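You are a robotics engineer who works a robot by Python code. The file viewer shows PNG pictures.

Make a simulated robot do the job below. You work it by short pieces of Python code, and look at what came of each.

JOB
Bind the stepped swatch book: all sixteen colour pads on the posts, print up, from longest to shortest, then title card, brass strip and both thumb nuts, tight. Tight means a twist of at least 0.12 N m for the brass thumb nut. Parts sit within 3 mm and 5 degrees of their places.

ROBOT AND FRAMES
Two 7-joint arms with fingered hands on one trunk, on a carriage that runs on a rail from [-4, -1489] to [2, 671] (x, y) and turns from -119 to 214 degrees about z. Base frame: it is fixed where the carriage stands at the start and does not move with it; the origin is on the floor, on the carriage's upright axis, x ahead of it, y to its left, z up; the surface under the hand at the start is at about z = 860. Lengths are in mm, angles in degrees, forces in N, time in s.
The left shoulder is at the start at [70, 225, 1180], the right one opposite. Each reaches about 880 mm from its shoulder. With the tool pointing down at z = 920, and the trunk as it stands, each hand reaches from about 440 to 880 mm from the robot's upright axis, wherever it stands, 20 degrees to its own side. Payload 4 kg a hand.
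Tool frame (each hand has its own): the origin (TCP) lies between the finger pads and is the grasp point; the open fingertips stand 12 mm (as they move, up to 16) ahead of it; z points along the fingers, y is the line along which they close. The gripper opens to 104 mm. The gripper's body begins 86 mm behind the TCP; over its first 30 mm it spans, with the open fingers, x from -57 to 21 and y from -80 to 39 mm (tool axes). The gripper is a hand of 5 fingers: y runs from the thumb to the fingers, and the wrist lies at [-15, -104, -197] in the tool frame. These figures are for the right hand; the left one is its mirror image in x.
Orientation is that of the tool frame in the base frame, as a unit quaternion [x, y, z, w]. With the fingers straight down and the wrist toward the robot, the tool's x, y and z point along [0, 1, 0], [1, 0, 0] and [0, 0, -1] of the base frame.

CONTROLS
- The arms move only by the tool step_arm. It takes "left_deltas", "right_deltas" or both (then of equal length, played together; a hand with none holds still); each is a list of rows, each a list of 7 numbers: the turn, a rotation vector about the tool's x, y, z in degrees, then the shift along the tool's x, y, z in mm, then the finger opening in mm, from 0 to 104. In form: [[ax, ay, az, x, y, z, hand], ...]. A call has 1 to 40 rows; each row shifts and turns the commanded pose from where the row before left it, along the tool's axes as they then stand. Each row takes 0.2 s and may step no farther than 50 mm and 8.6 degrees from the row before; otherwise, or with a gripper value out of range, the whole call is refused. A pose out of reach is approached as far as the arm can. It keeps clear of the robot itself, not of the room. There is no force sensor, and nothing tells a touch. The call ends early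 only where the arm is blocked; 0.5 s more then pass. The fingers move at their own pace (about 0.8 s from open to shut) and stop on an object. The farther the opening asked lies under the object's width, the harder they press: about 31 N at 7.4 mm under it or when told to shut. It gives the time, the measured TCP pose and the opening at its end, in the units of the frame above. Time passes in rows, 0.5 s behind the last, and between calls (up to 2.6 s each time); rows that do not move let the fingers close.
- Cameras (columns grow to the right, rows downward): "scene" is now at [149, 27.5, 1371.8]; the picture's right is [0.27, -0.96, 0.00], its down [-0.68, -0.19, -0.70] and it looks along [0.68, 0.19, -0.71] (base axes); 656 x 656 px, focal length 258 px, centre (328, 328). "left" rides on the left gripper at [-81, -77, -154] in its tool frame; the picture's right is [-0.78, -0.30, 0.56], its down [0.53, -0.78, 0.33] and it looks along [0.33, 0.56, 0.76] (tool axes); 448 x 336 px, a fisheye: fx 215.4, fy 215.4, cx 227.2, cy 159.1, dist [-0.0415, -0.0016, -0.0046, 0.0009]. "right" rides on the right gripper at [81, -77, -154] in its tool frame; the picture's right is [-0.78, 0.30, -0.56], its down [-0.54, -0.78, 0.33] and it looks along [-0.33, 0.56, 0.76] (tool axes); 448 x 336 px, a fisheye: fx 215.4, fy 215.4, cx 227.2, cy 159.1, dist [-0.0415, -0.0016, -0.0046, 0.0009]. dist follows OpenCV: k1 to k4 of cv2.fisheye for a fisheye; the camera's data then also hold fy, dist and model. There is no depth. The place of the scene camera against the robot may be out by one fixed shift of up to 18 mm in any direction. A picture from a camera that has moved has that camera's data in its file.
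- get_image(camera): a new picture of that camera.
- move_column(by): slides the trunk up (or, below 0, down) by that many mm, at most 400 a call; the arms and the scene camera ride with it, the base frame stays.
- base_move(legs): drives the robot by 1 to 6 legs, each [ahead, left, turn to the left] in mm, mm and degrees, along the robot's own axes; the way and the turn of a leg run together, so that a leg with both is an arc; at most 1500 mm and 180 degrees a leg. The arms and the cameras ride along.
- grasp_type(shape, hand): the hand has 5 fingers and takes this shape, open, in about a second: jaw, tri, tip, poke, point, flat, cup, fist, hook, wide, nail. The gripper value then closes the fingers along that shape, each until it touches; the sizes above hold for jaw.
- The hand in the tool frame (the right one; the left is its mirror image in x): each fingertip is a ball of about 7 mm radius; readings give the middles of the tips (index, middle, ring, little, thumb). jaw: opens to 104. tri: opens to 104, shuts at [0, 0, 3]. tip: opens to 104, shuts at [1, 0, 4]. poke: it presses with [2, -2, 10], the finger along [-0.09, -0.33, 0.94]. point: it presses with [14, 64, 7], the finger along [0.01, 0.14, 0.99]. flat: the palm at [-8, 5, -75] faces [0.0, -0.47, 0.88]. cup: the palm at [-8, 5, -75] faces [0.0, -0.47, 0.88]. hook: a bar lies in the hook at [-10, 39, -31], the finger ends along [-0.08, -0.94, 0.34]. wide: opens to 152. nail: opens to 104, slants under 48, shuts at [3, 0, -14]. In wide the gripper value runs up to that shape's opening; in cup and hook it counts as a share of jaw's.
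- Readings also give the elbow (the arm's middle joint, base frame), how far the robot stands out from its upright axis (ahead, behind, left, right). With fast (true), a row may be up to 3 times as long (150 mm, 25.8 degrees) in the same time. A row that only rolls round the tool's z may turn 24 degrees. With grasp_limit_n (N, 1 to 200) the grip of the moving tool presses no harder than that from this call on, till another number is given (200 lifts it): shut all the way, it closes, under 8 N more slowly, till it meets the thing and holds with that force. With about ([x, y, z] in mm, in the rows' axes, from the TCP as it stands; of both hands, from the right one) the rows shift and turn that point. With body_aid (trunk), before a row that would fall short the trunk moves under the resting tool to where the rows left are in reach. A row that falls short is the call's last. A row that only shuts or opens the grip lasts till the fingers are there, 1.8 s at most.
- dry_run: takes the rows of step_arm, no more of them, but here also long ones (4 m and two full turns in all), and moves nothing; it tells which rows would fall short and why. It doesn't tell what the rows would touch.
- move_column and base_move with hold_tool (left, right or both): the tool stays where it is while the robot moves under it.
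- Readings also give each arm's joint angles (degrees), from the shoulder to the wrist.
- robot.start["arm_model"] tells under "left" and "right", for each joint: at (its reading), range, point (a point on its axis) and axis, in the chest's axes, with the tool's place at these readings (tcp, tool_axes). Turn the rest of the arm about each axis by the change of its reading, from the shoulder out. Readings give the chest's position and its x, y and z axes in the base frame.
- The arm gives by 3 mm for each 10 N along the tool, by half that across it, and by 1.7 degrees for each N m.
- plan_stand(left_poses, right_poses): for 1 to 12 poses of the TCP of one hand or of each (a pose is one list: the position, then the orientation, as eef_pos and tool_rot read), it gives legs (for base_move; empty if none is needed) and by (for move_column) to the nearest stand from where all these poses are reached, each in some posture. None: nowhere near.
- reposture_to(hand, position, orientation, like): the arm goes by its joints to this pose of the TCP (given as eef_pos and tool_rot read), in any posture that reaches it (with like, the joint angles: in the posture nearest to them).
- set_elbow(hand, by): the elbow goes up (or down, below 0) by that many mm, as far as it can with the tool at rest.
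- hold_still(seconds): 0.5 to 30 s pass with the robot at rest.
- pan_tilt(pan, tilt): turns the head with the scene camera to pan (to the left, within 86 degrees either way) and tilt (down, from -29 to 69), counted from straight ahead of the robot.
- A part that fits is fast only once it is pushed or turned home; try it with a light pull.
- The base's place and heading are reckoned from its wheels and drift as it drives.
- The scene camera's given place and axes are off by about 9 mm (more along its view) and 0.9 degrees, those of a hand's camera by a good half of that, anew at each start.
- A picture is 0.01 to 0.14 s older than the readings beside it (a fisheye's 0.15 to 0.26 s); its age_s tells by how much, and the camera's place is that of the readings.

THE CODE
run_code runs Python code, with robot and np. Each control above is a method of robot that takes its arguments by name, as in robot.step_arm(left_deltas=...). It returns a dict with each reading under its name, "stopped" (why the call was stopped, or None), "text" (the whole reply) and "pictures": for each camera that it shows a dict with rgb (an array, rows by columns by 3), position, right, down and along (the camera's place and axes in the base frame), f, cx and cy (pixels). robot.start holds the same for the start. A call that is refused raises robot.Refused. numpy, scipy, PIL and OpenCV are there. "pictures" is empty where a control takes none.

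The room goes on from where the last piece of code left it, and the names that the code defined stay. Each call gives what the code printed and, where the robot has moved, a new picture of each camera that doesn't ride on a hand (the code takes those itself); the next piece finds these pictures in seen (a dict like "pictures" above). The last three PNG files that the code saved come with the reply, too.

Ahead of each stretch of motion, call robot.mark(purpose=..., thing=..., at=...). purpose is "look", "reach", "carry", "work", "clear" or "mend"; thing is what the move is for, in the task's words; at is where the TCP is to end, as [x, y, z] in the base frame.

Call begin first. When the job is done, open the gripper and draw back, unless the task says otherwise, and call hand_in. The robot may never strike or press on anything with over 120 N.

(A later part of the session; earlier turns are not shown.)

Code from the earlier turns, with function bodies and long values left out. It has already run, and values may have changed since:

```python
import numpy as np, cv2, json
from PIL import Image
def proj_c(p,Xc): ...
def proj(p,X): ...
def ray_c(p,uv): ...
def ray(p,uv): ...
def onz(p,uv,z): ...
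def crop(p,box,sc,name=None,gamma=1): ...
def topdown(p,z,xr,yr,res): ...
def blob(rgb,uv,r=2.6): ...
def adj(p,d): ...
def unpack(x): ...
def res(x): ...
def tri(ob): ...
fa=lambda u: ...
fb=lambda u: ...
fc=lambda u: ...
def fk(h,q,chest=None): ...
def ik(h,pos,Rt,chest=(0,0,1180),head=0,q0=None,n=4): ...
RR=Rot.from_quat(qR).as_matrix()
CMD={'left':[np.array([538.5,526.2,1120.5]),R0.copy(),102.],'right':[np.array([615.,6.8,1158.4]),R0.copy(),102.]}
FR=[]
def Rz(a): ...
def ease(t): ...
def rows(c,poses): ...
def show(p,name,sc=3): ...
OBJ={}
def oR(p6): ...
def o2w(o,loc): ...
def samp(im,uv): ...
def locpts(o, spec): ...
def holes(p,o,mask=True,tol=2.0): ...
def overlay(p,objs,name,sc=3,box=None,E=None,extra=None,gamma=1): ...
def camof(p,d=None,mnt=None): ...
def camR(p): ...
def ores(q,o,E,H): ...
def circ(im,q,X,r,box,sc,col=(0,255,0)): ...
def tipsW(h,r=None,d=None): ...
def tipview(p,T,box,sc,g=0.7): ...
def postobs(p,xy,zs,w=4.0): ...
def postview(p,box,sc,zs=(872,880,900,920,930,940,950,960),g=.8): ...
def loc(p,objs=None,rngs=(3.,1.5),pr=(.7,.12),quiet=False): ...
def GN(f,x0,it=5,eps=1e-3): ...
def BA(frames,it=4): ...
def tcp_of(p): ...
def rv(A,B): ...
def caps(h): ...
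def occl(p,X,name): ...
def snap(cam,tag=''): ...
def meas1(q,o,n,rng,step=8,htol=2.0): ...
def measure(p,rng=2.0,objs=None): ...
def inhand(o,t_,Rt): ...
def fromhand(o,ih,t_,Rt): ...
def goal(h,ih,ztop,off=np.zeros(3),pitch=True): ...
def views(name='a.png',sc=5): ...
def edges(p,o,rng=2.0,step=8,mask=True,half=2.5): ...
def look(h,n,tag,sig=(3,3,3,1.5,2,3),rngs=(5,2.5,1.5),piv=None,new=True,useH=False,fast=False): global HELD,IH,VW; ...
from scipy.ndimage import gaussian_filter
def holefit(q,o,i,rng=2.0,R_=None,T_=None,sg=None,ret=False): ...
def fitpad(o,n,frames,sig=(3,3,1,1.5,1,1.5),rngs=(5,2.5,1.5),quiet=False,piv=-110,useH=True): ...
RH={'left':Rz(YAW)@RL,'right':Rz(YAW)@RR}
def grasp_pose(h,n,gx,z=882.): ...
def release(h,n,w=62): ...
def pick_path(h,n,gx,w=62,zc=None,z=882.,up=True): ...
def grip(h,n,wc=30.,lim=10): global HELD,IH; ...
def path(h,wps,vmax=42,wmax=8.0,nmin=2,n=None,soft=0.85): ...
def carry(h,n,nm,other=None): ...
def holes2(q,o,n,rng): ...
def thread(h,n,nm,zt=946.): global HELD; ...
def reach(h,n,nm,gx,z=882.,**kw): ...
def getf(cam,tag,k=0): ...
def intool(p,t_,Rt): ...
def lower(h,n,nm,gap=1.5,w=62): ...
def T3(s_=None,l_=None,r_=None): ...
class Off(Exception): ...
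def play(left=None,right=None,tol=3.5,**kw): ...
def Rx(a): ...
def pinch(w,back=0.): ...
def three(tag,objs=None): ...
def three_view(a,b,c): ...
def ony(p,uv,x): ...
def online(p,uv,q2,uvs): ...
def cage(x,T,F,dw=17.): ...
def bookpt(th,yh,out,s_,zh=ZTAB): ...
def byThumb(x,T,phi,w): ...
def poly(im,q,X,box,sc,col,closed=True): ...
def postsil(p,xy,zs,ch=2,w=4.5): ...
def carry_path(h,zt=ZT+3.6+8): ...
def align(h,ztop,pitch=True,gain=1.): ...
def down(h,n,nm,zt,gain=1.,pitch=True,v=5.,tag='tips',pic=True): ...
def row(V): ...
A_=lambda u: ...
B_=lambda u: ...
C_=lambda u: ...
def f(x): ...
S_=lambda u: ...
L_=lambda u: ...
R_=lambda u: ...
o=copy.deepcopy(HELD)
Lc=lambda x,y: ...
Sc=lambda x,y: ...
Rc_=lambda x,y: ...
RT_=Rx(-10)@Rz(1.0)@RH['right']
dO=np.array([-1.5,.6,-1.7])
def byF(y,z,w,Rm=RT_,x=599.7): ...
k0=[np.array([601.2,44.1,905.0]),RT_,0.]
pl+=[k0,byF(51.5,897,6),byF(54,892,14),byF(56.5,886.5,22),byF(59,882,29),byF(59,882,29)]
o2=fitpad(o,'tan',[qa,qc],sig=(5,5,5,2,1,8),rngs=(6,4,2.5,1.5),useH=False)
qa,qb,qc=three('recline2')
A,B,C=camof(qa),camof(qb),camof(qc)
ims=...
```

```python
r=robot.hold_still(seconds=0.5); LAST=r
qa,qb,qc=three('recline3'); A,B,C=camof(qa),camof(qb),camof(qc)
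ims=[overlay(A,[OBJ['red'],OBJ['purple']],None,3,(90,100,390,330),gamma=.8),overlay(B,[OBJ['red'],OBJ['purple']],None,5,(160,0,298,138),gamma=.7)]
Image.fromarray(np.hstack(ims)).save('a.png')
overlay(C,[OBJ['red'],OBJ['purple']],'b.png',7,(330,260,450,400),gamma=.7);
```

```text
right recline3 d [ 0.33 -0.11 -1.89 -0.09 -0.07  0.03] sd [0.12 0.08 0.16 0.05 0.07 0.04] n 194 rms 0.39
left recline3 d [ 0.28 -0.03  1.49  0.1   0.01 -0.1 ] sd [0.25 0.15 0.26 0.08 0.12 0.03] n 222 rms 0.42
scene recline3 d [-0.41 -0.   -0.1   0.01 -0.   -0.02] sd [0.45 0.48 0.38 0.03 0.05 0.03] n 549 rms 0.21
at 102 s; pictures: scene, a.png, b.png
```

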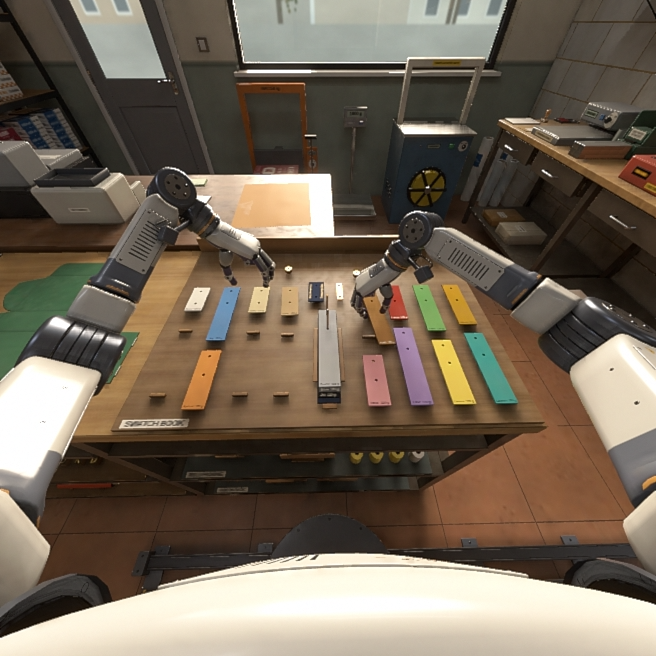

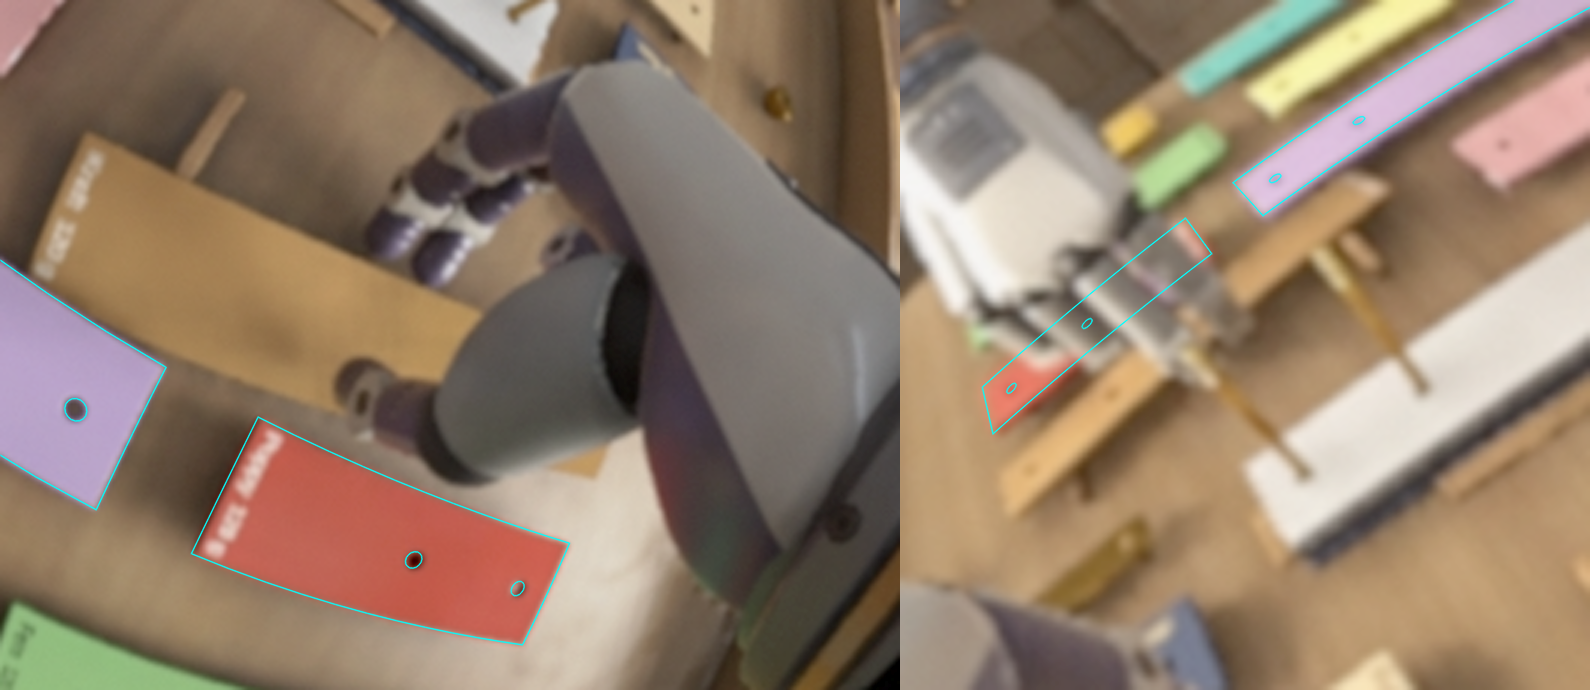

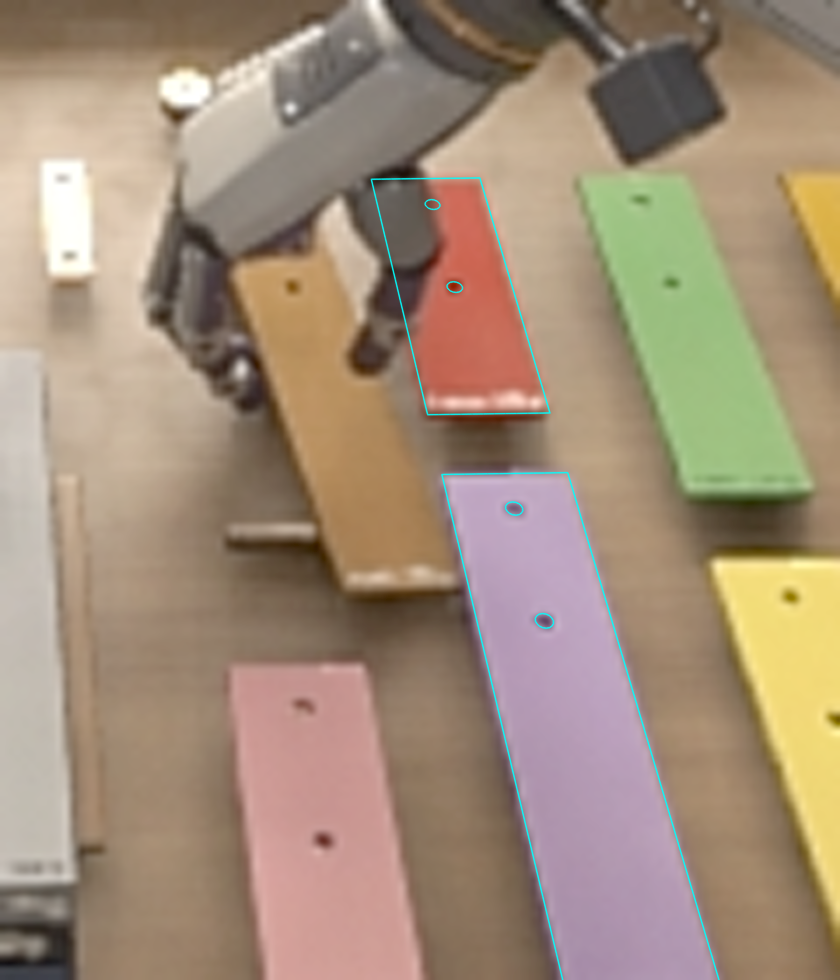

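```python
Sc=lambda x,y:(330+(x+.5)/7-.5,260+(y+.5)/7-.5); Rc_=lambda x,y:(90+(x+.5)/3-.5,100+(y+.5)/3-.5)
print('tail left',tri([(C,Sc(343,588)),(A,Rc_(86,131)),(B,Lc(1392,187))]))
print('head right',tri([(A,Rc_(597,478)),(B,Lc(998,472))]))
print('holes',tri([(C,Sc(292,286)),(B,Lc(1110,394))]))
o['p']=np.array([700,28,875,3,0,12.])
for p in (qa,qb,qc): p['block']={'purple':OBJ['purple']}
o2=fitpad(o,'tan',[qa,qb,qc],sig=(5,5,5,2,1,8),rngs=(6,4,2.5,1.5),useH=False)
o2=fitpad(o2,'tan',[qa,qb,qc],sig=(5,5,5,2,1,8),rngs=(2.5,1.5),useH=False)
print(o2w(o2,locpts(o2,np.array([[0,0,0],[1,0,0],[0,1,0],[1,1,0.]]))))
ims=[overlay(A,[o2],None,3,(90,100,390,330),gamma=.8),overlay(B,[o2],None,5,(160,0,298,138),gamma=.7)]
Image.fromarray(np.hstack(ims)).save('a.png')
overlay(C,[o2],'b.png',7,(330,260,450,400),gamma=.7);
```

```text
tail left (array([504.09,  36.14, 879.11]), [array([0.1, 0.2]), array([1. , 0.1]), array([ 0. , -0.2])])
head right (array([716.38,  20.71, 878.38]), [array([0., 0.]), array([0., 0.])])
holes (array([652.28,  33.49, 878.82]), [array([ 0. , -0.1]), array([0.1, 0. ])])
tan pose [699.76  40.15 879.55   7.75  -1.25  12.88] dx [ 0.64  3.08  2.15  4.75 -1.25  0.88] sd [0.24 0.15 0.47 0.14 0.31 1.74]
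    right s0:21/-0.07 s1:9/-0.27 s2:2/-0.21 s3:6/-0.02 H None []
    left s2:6/0.10 s3:7/0.01 H None []
    scene s0:14/-0.08 s1:11/0.39 H None []
tan pose [699.71  40.2  879.67   7.77  -1.32  12.73] dx [-0.04  0.01 -0.01  0.02 -0.06 -0.15] sd [0.24 0.16 0.5  0.14 0.31 1.81]
    right s0:21/-0.07 s1:9/-0.26 s2:2/-0.11 s3:6/-0.00 H None []
    left s2:6/0.13 s3:6/-0.01 H None []
    scene s0:14/-0.06 s1:12/0.40 H None []
[[712.55  64.14 885.  ]
 [718.72  20.61 875.07]
 [503.42  35.6  880.15]
 [509.59  -7.94 870.23]]
at 102 s; pictures: a.png, b.png
```

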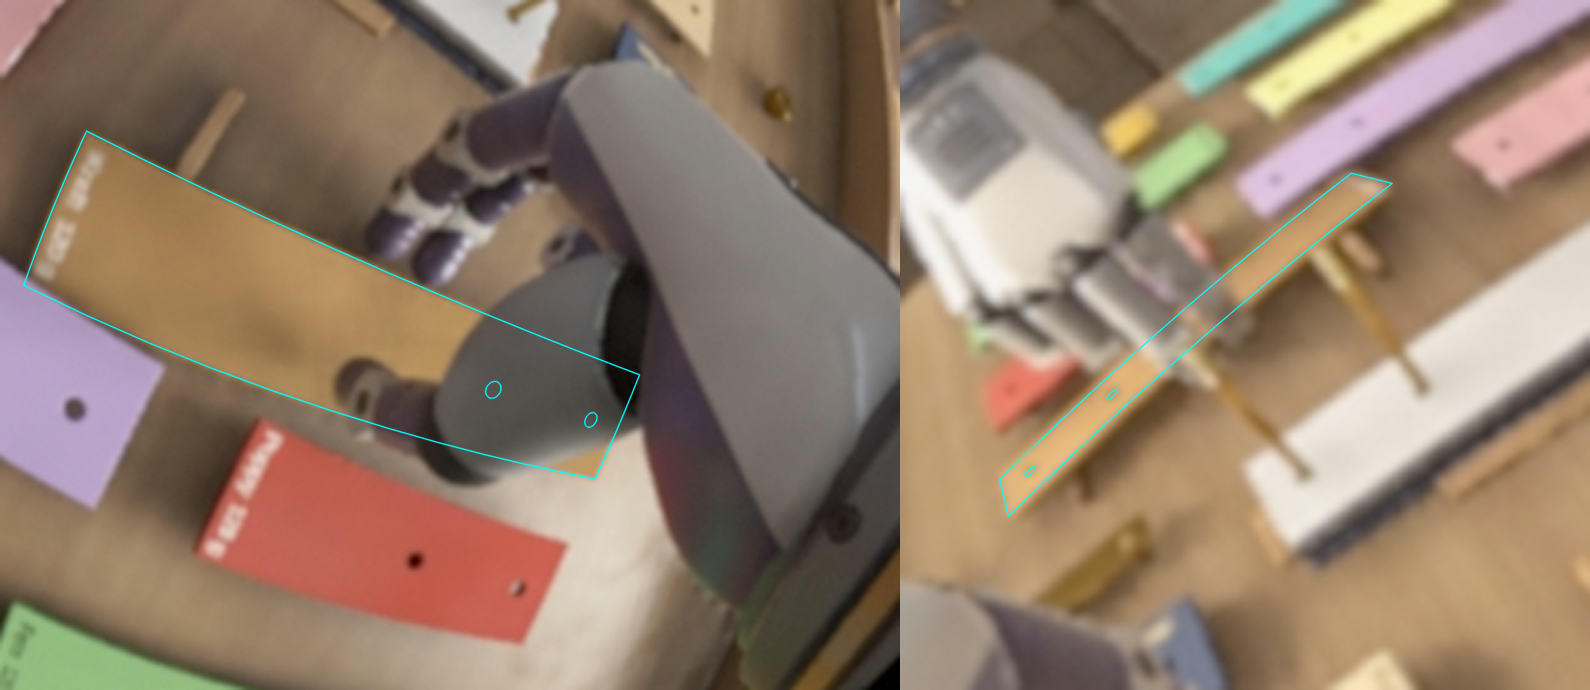

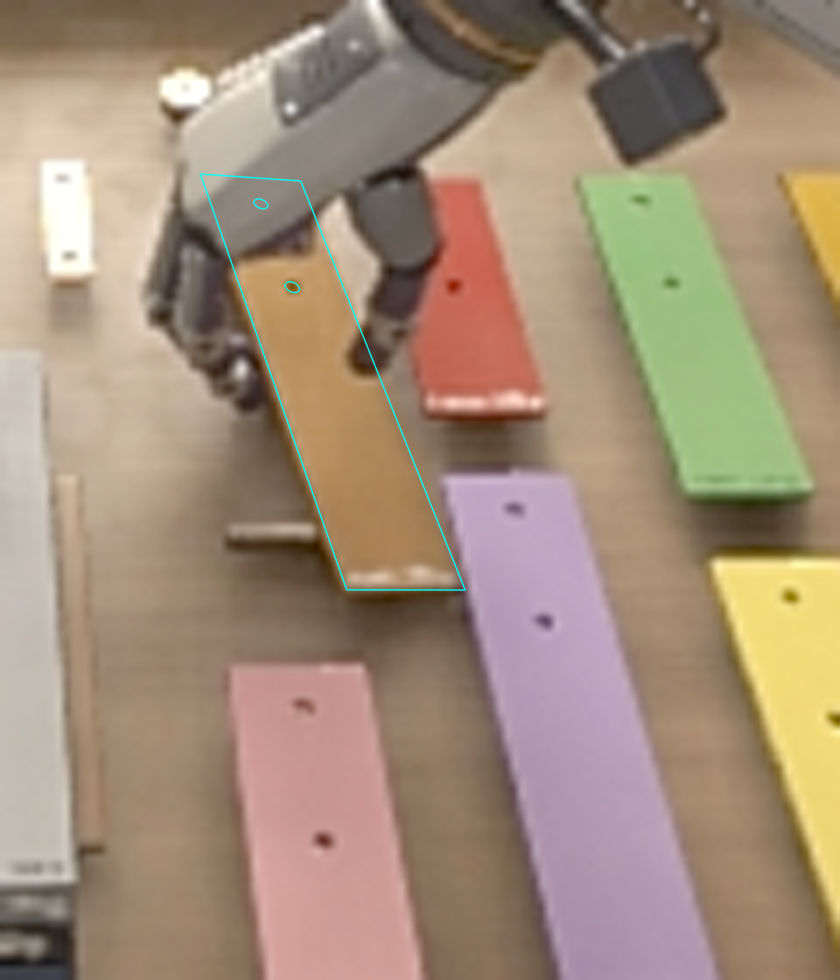

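```python
print(LAST['right_fingertips'])
HELD=o2
dO=np.array([0.,-0.3,-2.2])
def byT(T,Rm,w): return [np.array(T,float)-Rm@np.array([0.,-(w/2+8.3),2.8])-dO,Rm,float(w)]
RG=Rz(7.8)@Rx(8)@RR
k1=byT([592,0,894],Rz(3)@Rx(-3)@RR,46); k2=byT([570,-11.5,890],Rz(7.8)@Rx(7)@RR,54); k3=byT([569,-12,874.2],RG,54)
pl=path('right',[tuple(k1),tuple(k2),tuple(k3)],vmax=10,wmax=5)
for k in pl:
    w=k[2]; print(np.round(k[0]+dO+k[1]@[0,-(w/2+8.3),2.8],1),np.round(k[0]+dO+k[1]@[-9,(w/2+7),3.5],1),round(w))
robot.mark(purpose="mend",thing="tan colour pad",at=k3[0].tolist())
r=play(right=pl+[pl[-1]]*2)
qa,qb,qc=three('straddle'); A,B,C=camof(qa),camof(qb),camof(qc)
print(tipsW('right',d=qa['d']))
o2=fitpad(o2,'tan',[qa,qb,qc],sig=(1,1,1,1,1,2),rngs=(2.5,1.5),useH=False)
ims=[overlay(A,[o2],None,3,(90,100,390,330),gamma=.8),overlay(B,[o2],None,5,(160,0,298,138),gamma=.7)]
Image.fromarray(np.hstack(ims)).save('a.png')
overlay(C,[o2],'b.png',7,(330,260,450,400),gamma=.7);
```

```text
[[9.5, 21.8, 3.2], [-8.3, 22.2, 4.1], [-25.2, -6.9, -56.2], [-36.1, -7.9, -62.6], [0.1, -22.8, 2.7]]
[600.1  12.2 891. ] [608.2  59.7 883. ] 33
[596.7   5.9 893.2] [603.9  61.  886.6] 40
[591.6  -0.3 894. ] [597.3  61.5 890.3] 46
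[583.5  -5.5 892.7] [586.8  60.5 893.3] 50
[574.5  -9.7 891.1] [575.2  59.  896.3] 53
[570.  -11.5 890. ] [569.6  58.  897.8] 54
[569.3 -11.8 885. ] [568.9  57.5 893.6] 54
[569.1 -12.  877.9] [568.6  57.3 886.8] 54
[569.  -12.  874.2] [568.6  57.3 883.2] 54
right cmd [564.31  22.55 884.09] err [-0.11 -0.25  2.21] rot [-0.16 -0.32 -0.12] w 53.0 t 104.7 n 11
right straddle d [-1.87 -2.1  -1.06  0.02 -0.08  0.04] sd [0.11 0.1  0.15 0.07 0.05 0.03] n 193 rms 0.43
left straddle d [ 0.19  0.03  1.76  0.12  0.04 -0.09] sd [0.24 0.13 0.26 0.07 0.1  0.04] n 217 rms 0.44
scene straddle d [-0.22 -0.25  0.09  0.04  0.01 -0.03] sd [0.49 0.52 0.4  0.04 0.05 0.03] n 501 rms 0.22
[[548.92  52.83 886.53]
 [565.85  55.26 885.65]
 [588.89   9.2  940.15]
 [599.91   8.82 946.42]
 [568.08 -13.61 877.62]]
tan pose [699.83  41.48 878.63   8.35  -0.92  11.89] dx [ 0.26  0.17 -0.28  0.58  0.4  -0.84] sd [0.34 0.29 0.33 0.25 0.26 1.25]
    right s0:13/0.10 s1:10/0.57 s2:1/0.03 s3:6/0.00 H None []
    left s2:5/0.25 s3:6/0.10 H None []
    scene s0:18/0.11 s1:12/-0.16 s2:6/-0.02 H None []
at 105 s; pictures: scene, a.png, b.png
```

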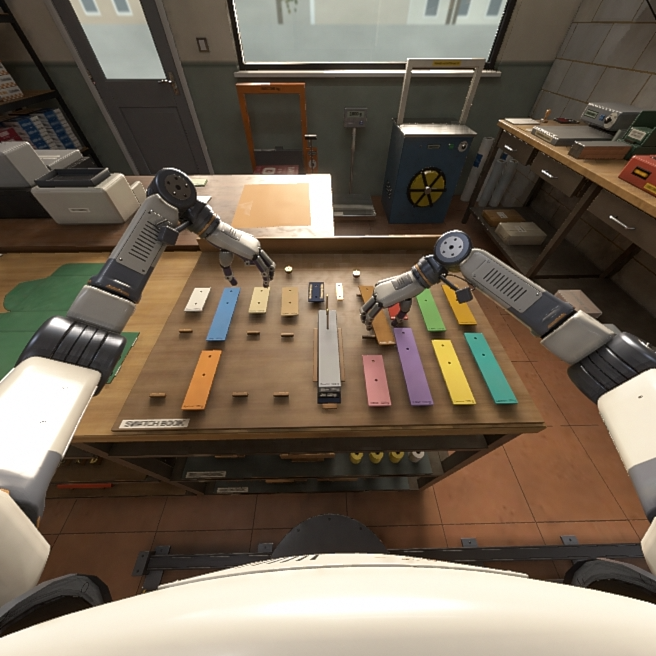

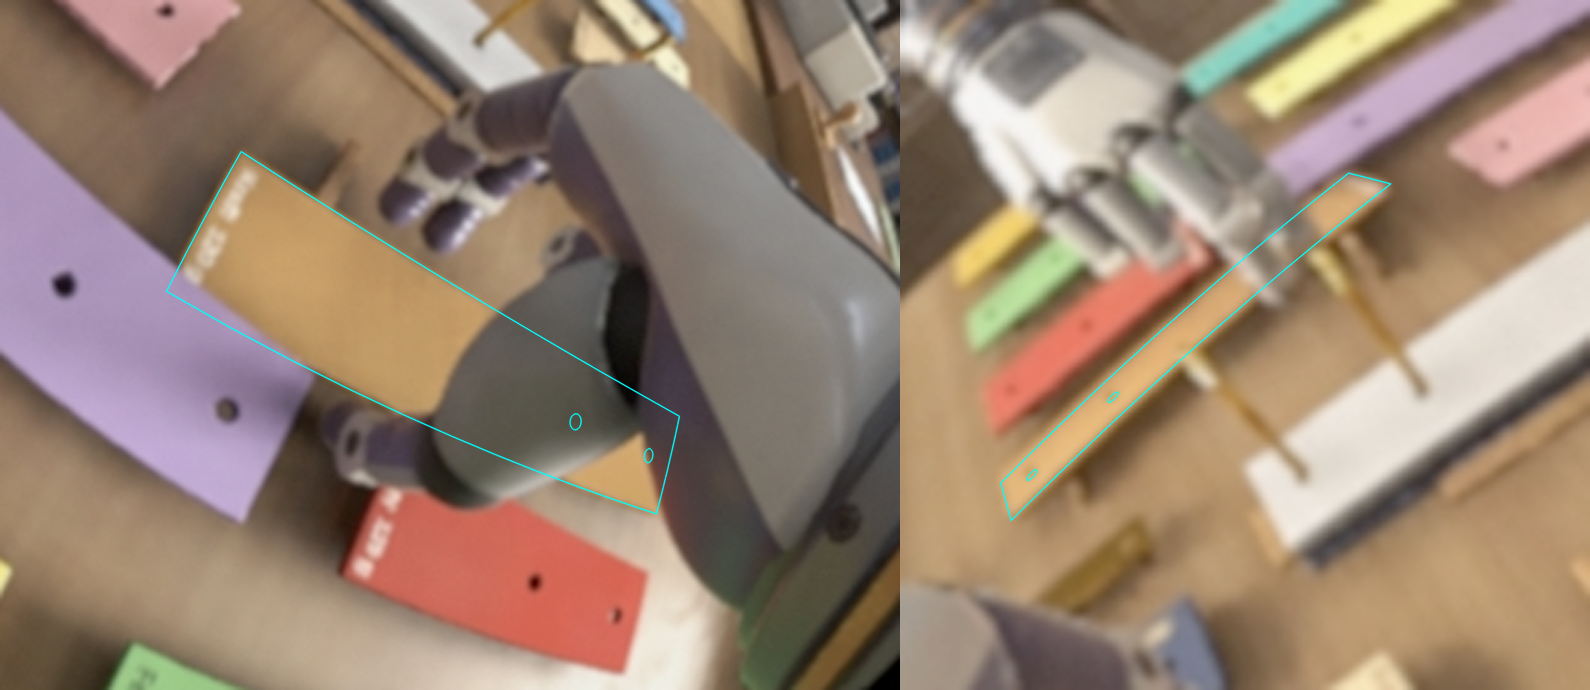

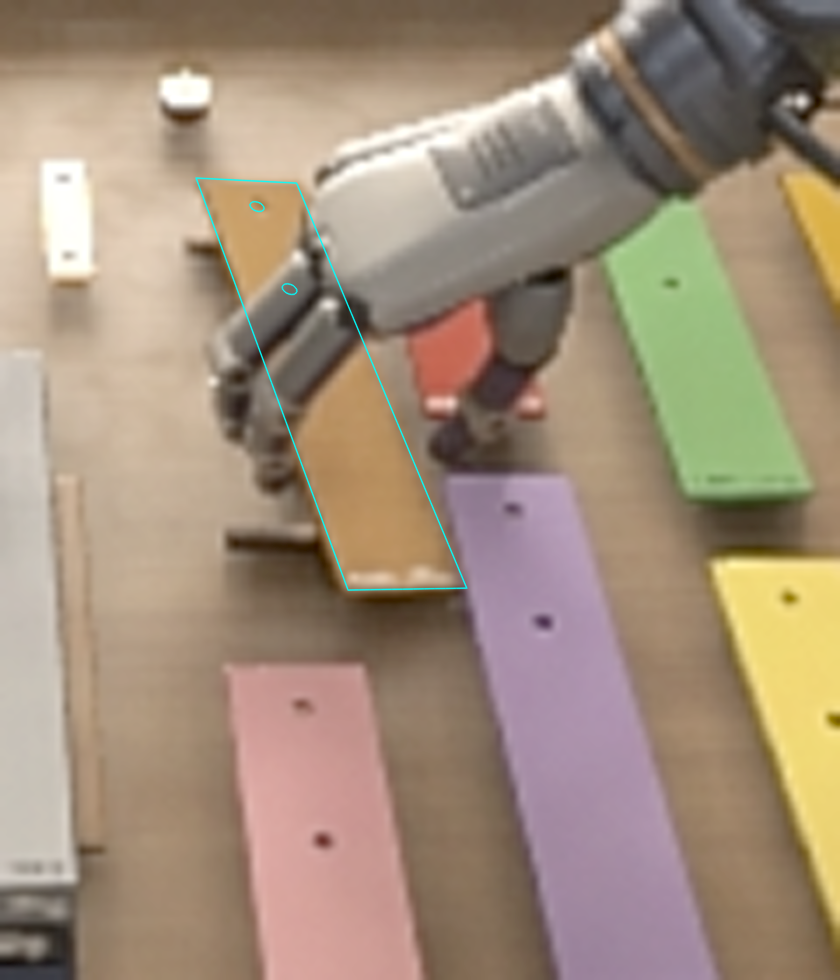

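```python
print(LAST['right_fingertips'])
for n in ('purple','red'):
    o_=fitpad(OBJ[n],n,[qa,qb,qc],sig=(1,1,1,1,1,2),rngs=(2.5,1.5),useH=False)
def ball(im,q,X,box,sc,rad=7,col=(0,255,0)):
    u=proj(q,X); d=X-q['position']; e1=np.cross(d,[0,0,1.]); e1/=np.linalg.norm(e1); e2=np.cross(d,e1); e2/=np.linalg.norm(e2)
    an=np.linspace(0,2*np.pi,25); P=X+rad*(np.cos(an)[:,None]*e1+np.sin(an)[:,None]*e2)
    cv2.polylines(im,[np.round(((proj(q,P)-np.array(box[:2])+.5)*sc-.5)*16).astype(np.int32)],False,col,1,cv2.LINE_AA,4)
tp=tipsW('right',d=qa['d'])
b1=(170,200,270,290); i1=crop(qa,b1,8,gamma=.6).copy(); b2=(365,300,425,354); i2=crop(qc,b2,720/54,gamma=.6).copy()
for X in tp[[0,1,4]]: ball(i1,A,X,b1,8); ball(i2,C,X,b2,720/54)
Image.fromarray(np.hstack([i1,i2[:720]])).save('a.png')
```

```text
[[8.9, 34.0, 3.3], [-8.2, 34.0, 4.3], [-25.2, -6.9, -56.2], [-36.1, -7.9, -62.6], [-1.1, -35.0, 2.9]]
purple pose [536.97 -28.68 880.01  -0.33  -0.04   0.1 ] dx [-0.35 -0.01 -0.08  0.02 -0.04  0.1 ] sd [0.29 0.14 0.28 0.11 0.22 0.74]
    right s0:33/-0.03 s1:26/-0.01 s2:4/0.00 H None []
    left s0:23/-0.25 H None []
    scene s0:33/0.09 s1:33/-0.01 s2:7/0.05 s3:7/0.02 H None []
red pose [697.69 -30.01 879.79  -0.55   0.29   0.02] dx [ 0.54  0.08  0.35 -0.2   0.29  0.02] sd [0.61 0.4  0.7  0.29 0.36 0.98]
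    right s0:14/-0.04 s1:20/-0.19 s2:7/0.00 s3:2/1.15 H None []
    left s0:17/-0.19 s2:7/0.07 H None []
    scene  H None []
at 105 s; pictures: a.png
```

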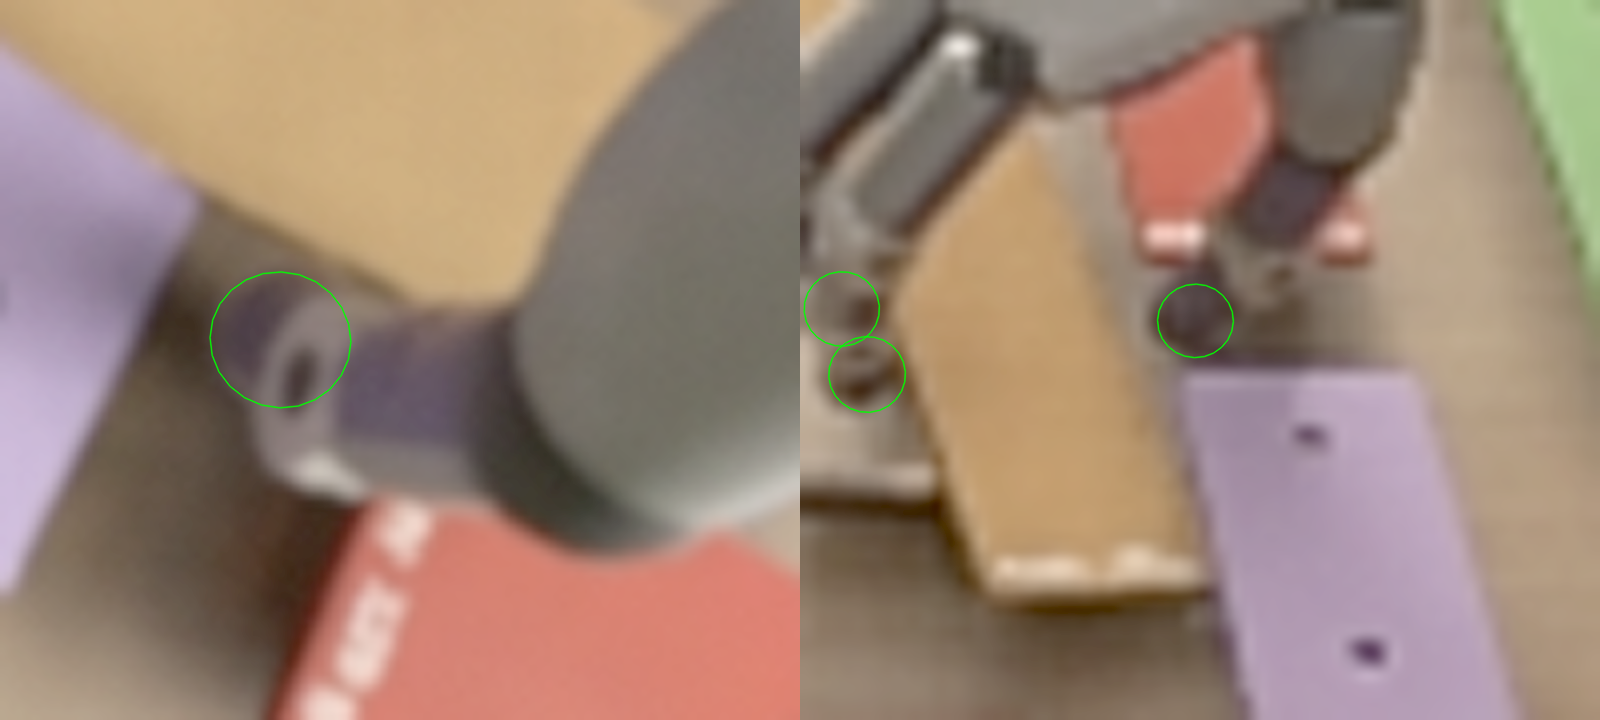

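```python
def ortho(p,xs,ys,z):
    q=camof(p); X=np.stack(np.meshgrid(xs,ys,indexing='ij')+[np.full((len(xs),len(ys)),z)],-1) if isinstance(np.meshgrid(xs,ys),list) else np.stack(list(np.meshgrid(xs,ys,indexing='ij'))+[np.full((len(xs),len(ys)),z)],-1)
    u=proj(q,X.reshape(-1,3)).reshape(len(xs),len(ys),2); return samp(p['rgb'].astype(np.float32),u)
def bp(a): 
    a=np.log(a.mean(-1)+1); return gaussian_filter(a,1.2)-gaussian_filter(a,5)
def sweep(p1,p2,xs,ys,zs=np.arange(858,880,1.)):
    c=[]
    for z in zs:
        a_,b_=bp(ortho(p1,xs,ys,z))[6:-6,6:-6],bp(ortho(p2,xs,ys,z))[6:-6,6:-6]; c.append(np.corrcoef(a_.ravel(),b_.ravel())[0,1])
    return zs[np.argmax(c)],np.round(c,2)
fr=[getf('right','ctx2'),getf('right','lift1'),getf('right','stand1'),qa,getf('left','ctx2')]
xs=np.arange(340,760,1.); ys=np.arange(-60,480,1.)
Image.fromarray(np.hstack([ortho(p,xs,ys,868.)[::-1,::-1] for p in (fr[1],fr[2],fr[4])]).clip(0,255).astype(np.uint8)).save('a.png')
print([(p['cam'],p['tag']) for p in FR if p['cam']=='left'])
```

```text
[('left', 'P1'), ('left', 'hover black'), ('left', 'P0'), ('left', 'at black'), ('left', 'grip black'), ('left', 'hover'), ('left', 'hover'), ('left', 'tips'), ('left', 'down'), ('left', 'at grey'), ('left', 'grip grey'), ('left', 'hover'), ('left', 'tips'), ('left', 'grip lgrey'), ('left', 'hover'), ('left', 'tips'), ('left', 'wait'), ('left', 'over posts'), ('left', 'at posts'), ('left', 'pinch1'), ('left', 'pinch2'), ('left', 'lean28'), ('left', 'slid'), ('left', 'lean62'), ('left', 'flat'), ('left', 'nudge'), ('left', 'shift'), ('left', 'shift2'), ('left', 'square'), ('left', 'released'), ('left', 'at tan2'), ('left', 'hover'), ('left', 'tips'), ('left', 'shoulder'), ('left', 'over rests'), ('left', 'at fallen'), ('left', 'ctx2'), ('left', 'pinched'),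 ('left', 'lift1'), ('left', 'stand1'), ('left', 'recline'), ('left', 'recline2'), ('left', 'recline3'), ('left', 'straddle')]
at 105 s; pictures: a.png
```

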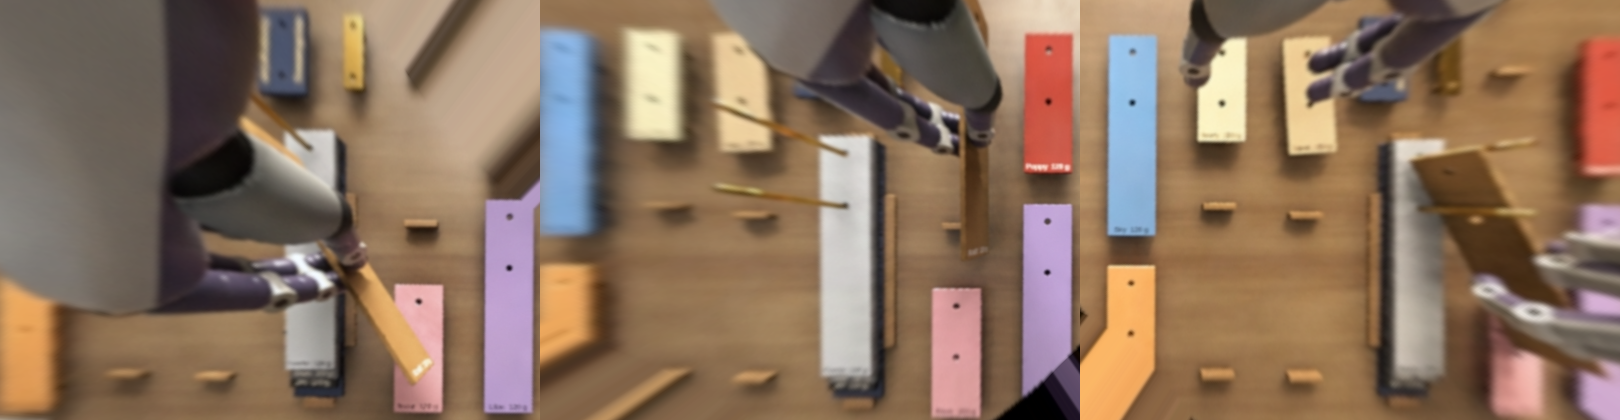

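```python
xs=np.arange(405,520,1.); ys=np.arange(205,385,1.)
def prof(p,z): 
    a=np.log(ortho(p,xs,ys,z).mean(-1)); a=gaussian_filter(a,(1.2,8))-gaussian_filter(a,(7,8)); return a[8:-8]
for p1,p2 in ((getf('left','ctx2'),getf('scene','ctx2')),(getf('left','stand1'),getf('scene','stand1')),(qb,qc)):
    zs=np.arange(856,880,1.); c=[np.corrcoef(prof(p1,z).ravel(),prof(p2,z).ravel())[0,1] for z in zs]; print(zs[np.argmax(c)],np.round(c,2))
```

```text
868.0 [-0.16 -0.18 -0.2  -0.19 -0.15 -0.06  0.08  0.25  0.45  0.66  0.82  0.91  0.91  0.82  0.65  0.45  0.24  0.06 -0.08 -0.17 -0.21 -0.22 -0.21 -0.2 ]
868.0 [-0.12 -0.14 -0.17 -0.17 -0.16 -0.1  -0.    0.15  0.34  0.55  0.74  0.87  0.92  0.87  0.74  0.54  0.32  0.12 -0.04 -0.16 -0.22 -0.25 -0.25 -0.25]
868.0 [-0.13 -0.16 -0.17 -0.18 -0.16 -0.11 -0.01  0.14  0.33  0.53  0.72  0.86  0.92  0.88  0.75  0.56  0.35  0.15 -0.02 -0.13 -0.2  -0.23 -0.23 -0.22]
at 105 s; pictures: none, as the robot has not moved
```

```python
ZTAB=868.
RG=Rz(8)@Rx(4.5)@RR
k1=byT([569,-10.8,875.8],RG,54); km=[(CMD['right'][0]+k1[0])/2,Rz(7.9)@Rx(6.2)@RR,54.]
k2=[k1[0],RG,30.]
robot.mark(purpose="mend",thing="tan colour pad",at=k1[0].tolist())
r=play(right=[km,k1,k1,k2,k2,k2],grasp_limit_n=10)
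print(r['right_fingertips'])
qa,qb,qc=three('edgegrip'); A,B,C=camof(qa),camof(qb),camof(qc)
print(tipsW('right',d=qa['d']))
o2=fitpad(o2,'tan',[qa,qb,qc],sig=(2,3,2,2,1,4),rngs=(5,2.5,1.5),useH=False)
print(o2w(o2,locpts(o2,np.array([[0,0,0],[1,0,0],[0,1,0],[1,1,0.]]))))
def pics(o_):
    ims=[overlay(A,[o_],None,3,(90,100,390,330),gamma=.8),overlay(B,[o_],None,5,(160,0,298,138),gamma=.7)]
    Image.fromarray(np.hstack(ims)).save('a.png'); overlay(C,[o_],'b.png',7,(330,260,450,370),gamma=.7)
pics(o2)
```

```text
right cmd [564.13  24.13 883.56] err [-1.93  0.97  0.74] rot [ 0.09  0.04 -0.2 ] w 32.3 t 106.9 n 6
[[9.2, 23.3, 4.4], [-8.7, 23.0, 3.7], [-25.2, -5.8, -62.0], [-37.1, -7.2, -66.8], [0.1, -25.3, 3.3]]
right edgegrip d [ 0.43 -0.43 -1.34 -0.15 -0.14  0.14] sd [0.1  0.09 0.15 0.07 0.05 0.03] n 197 rms 0.38
left edgegrip d [ 0.39 -0.65  1.17  0.04  0.06 -0.03] sd [0.24 0.12 0.26 0.07 0.09 0.04] n 222 rms 0.41
scene edgegrip d [-0.24 -0.19  0.11  0.03  0.02 -0.02] sd [0.5  0.52 0.4  0.04 0.05 0.03] n 499 rms 0.22
[[550.26  46.74 880.36]
 [568.04  48.86 881.06]
 [588.96  17.67 944.36]
 [600.98  17.56 949.06]
 [565.98  -0.08 877.72]]
tan pose [700.31  39.99 879.     8.03  -0.78  12.79] dx [ 0.39 -0.87  0.64 -0.33  0.14  0.9 ] sd [0.36 0.33 0.43 0.25 0.28 1.7 ]
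    right s0:14/-0.08 s1:12/0.39 s2:1/-0.35 s3:6/-0.19 H None []
    left s2:2/-0.19 s3:6/0.09 H None []
    scene s0:15/0.16 s1:6/-0.01 s2:6/0.23 H None []
[[713.09  63.99 884.21]
 [719.36  20.48 874.23]
 [504.05  34.51 881.34]
 [510.32  -8.99 871.36]]
at 107 s; pictures: scene, a.png, b.png
```

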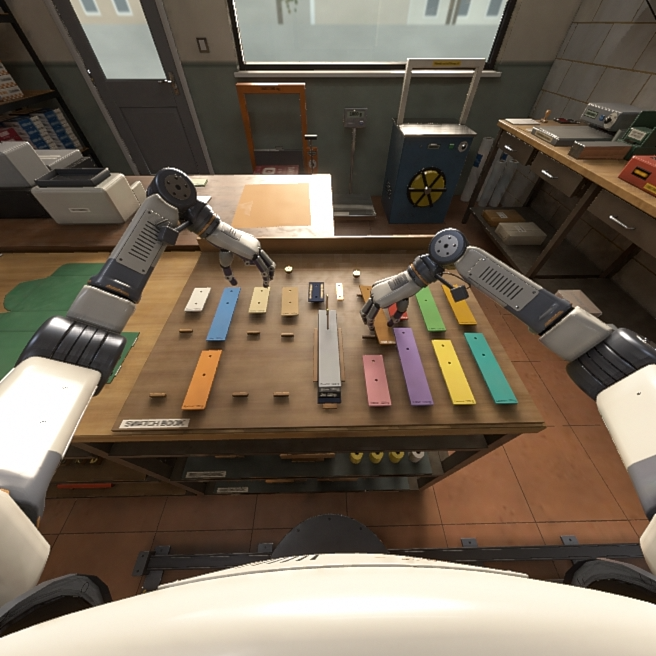

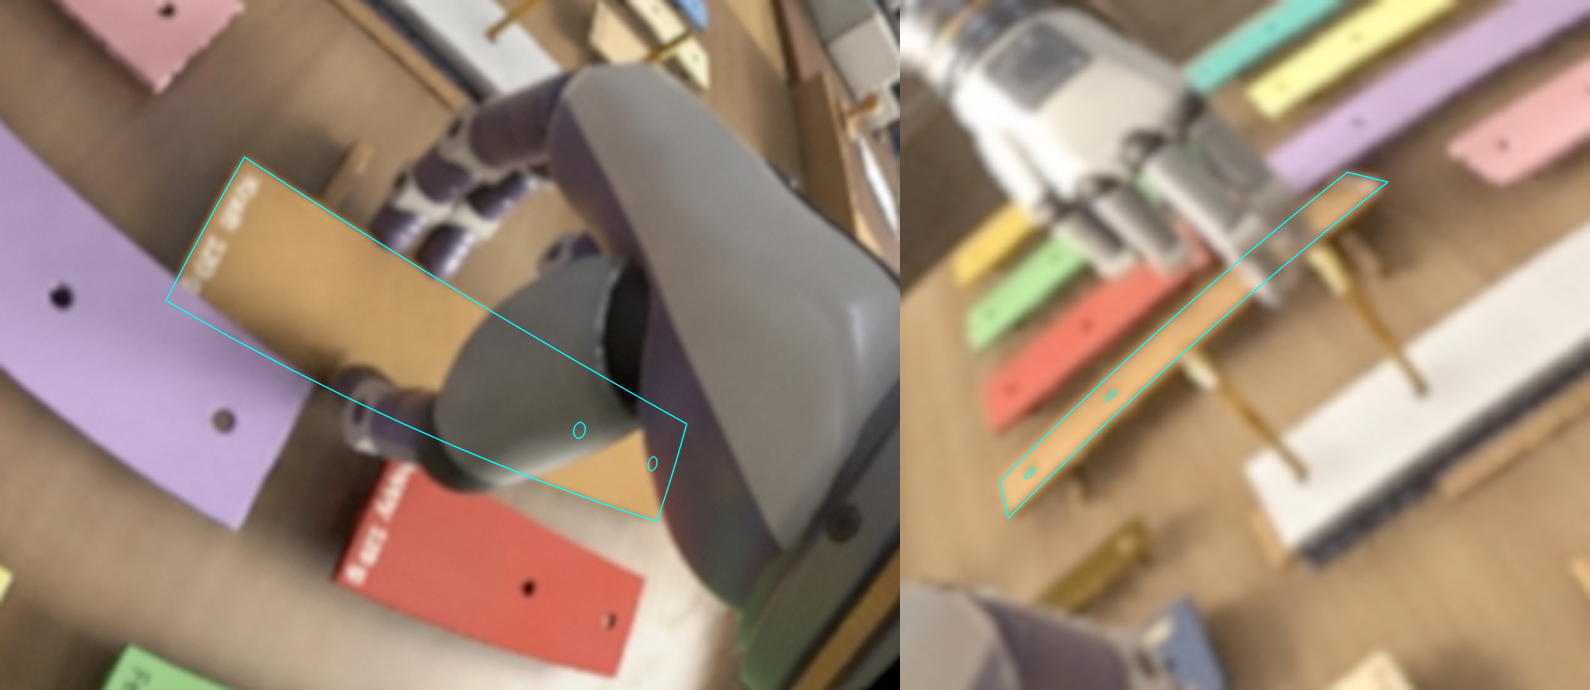

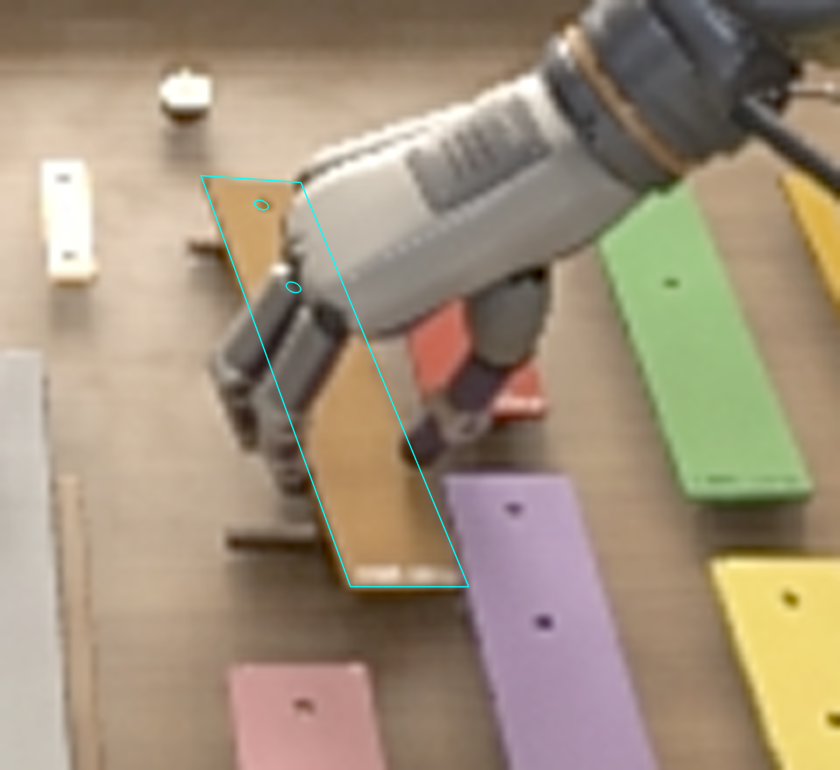

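```python
p0,Rc,w=CMD['right']; tg=p0+[0,12,3]; Rg=Rz(5)@Rx(5.5)@RR
robot.mark(purpose="mend",thing="tan colour pad",at=tg.tolist())
t0_,Rt0=tcp_of(qa); ih=inhand(o2,t0_,Rt0)
pl=path('right',[(p0+[0,6,.8],Rz(6.5)@Rx(5)@RR,w),(tg,Rg,w)],vmax=4)
r=play(right=pl+[pl[-1]]*2)
print(r['right_fingertips'])
qa,qb,qc=three('edgegrip2'); A,B,C=camof(qa),camof(qb),camof(qc)
print(tipsW('right',d=qa['d']))
o3=fromhand(o2,ih,*tcp_of(qa)); print(o3['p'])
o3=fitpad(o3,'tan',[qa,qb,qc],sig=(2,3,2,2,1,4),rngs=(5,2.5,1.5),useH=False)
print(o2w(o3,locpts(o3,np.array([[0,0,0],[1,0,0],[0,1,0],[1,1,0.]]))))
pics(o3)
```

```text
right cmd [564.13  36.13 886.56] err [0.27 0.57 1.44] rot [ 0.12 -0.01  0.16] w 31.9 t 109.0 n 8
[[9.2, 22.2, 3.4], [-9.4, 22.3, 4.1], [-25.0, -4.1, -64.2], [-36.8, -5.5, -69.8], [0.0, -26.3, 3.2]]
right edgegrip2 d [-0.02 -0.85 -0.78 -0.1  -0.21  0.2 ] sd [0.11 0.08 0.15 0.07 0.05 0.03] n 183 rms 0.34
left edgegrip2 d [ 0.44  0.6   0.56  0.07 -0.05 -0.05] sd [0.24 0.13 0.26 0.07 0.1  0.04] n 218 rms 0.41
scene edgegrip2 d [-0.33 -0.26 -0.01  0.03  0.01 -0.02] sd [0.5  0.52 0.4  0.04 0.05 0.03] n 499 rms 0.23
[[553.13  57.32 885.93]
 [571.63  59.22 885.32]
 [589.97  27.98 950.83]
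 [601.88  27.16 956.32]
 [566.82  10.1  881.52]]
[701.67  45.43 880.92   5.42  -0.87  13.94]
tan pose [701.94  43.19 879.53   5.07  -0.49  13.53] dx [ 0.2  -1.58 -0.68 -0.35  0.37 -0.4 ] sd [0.35 0.3  0.39 0.22 0.28 1.57]
    right s0:14/-0.04 s1:14/0.09 s3:6/-0.09 H None []
    left s2:5/-0.02 s3:6/0.07 H None []
    scene s0:13/0.16 s1:9/-0.02 s2:4/-0.02 H None []
[[715.97  66.43 884.94]
 [719.94  22.79 874.39]
 [505.68  47.77 883.12]
 [509.65   4.13 872.57]]
at 109 s; pictures: scene, a.png, b.png
```

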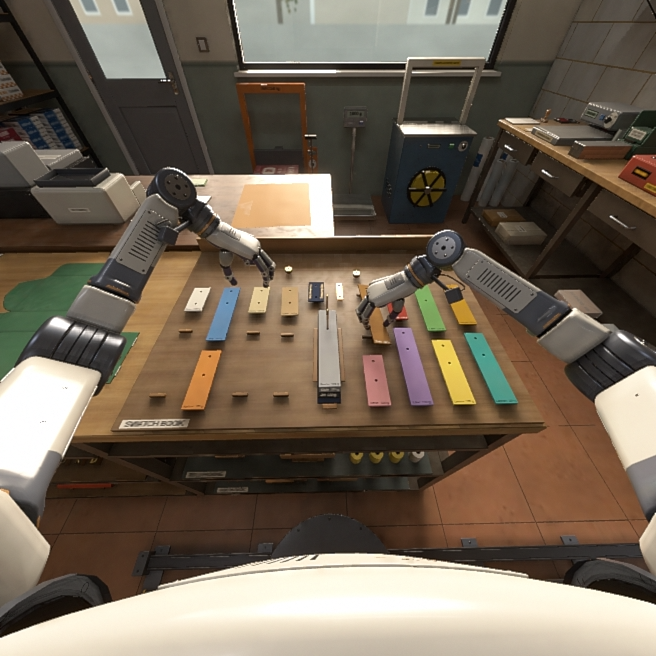

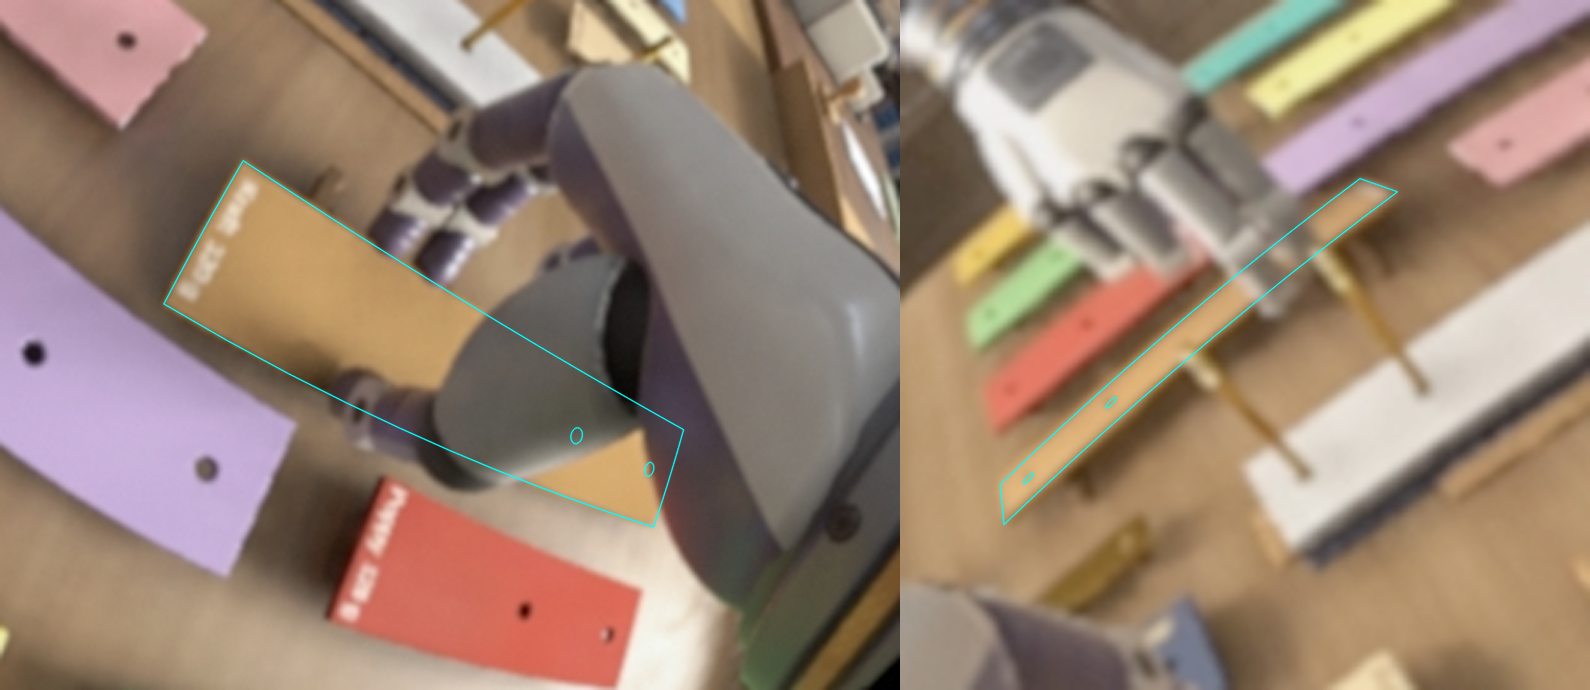

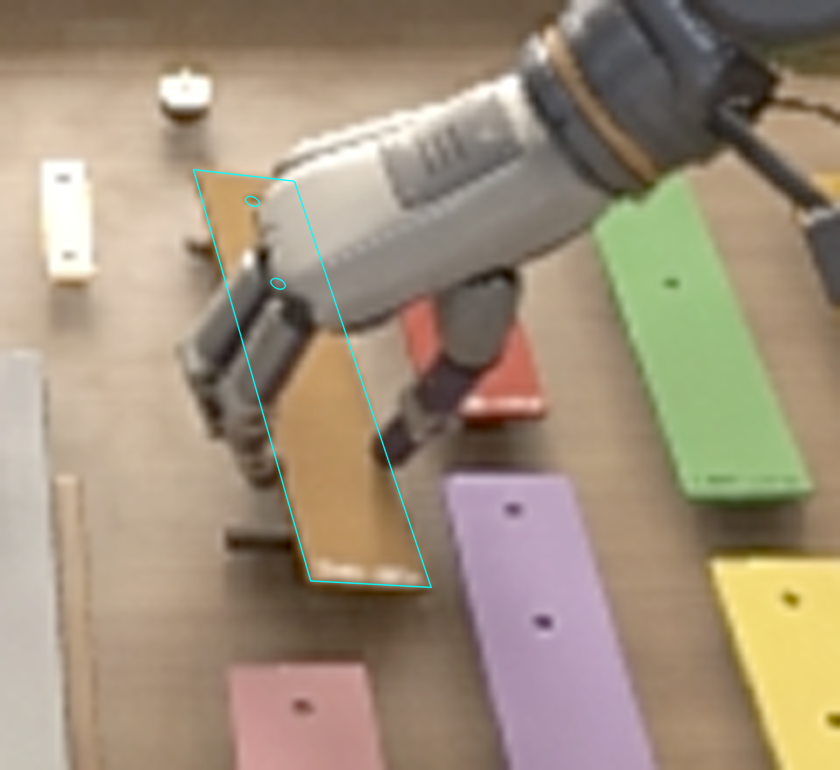

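```python
tp=tipsW('right',d=qa['d'])
b1=(170,160,270,260); i1=overlay(A,[o3],None,8,b1,gamma=.6); b2=(355,295,405,345); i2=overlay(C,[o3],None,16,b2,gamma=.6)
for X in tp[[0,1,4]]: ball(i1,A,X,b1,8); ball(i2,C,X,b2,16)
Image.fromarray(np.hstack([i1,i2])).save('a.png')
Image.fromarray(np.hstack([crop(qa,b1,8,gamma=.6),crop(qc,b2,16,gamma=.6)])).save('b.png')
```

```text
at 109 s; pictures: a.png, b.png
```

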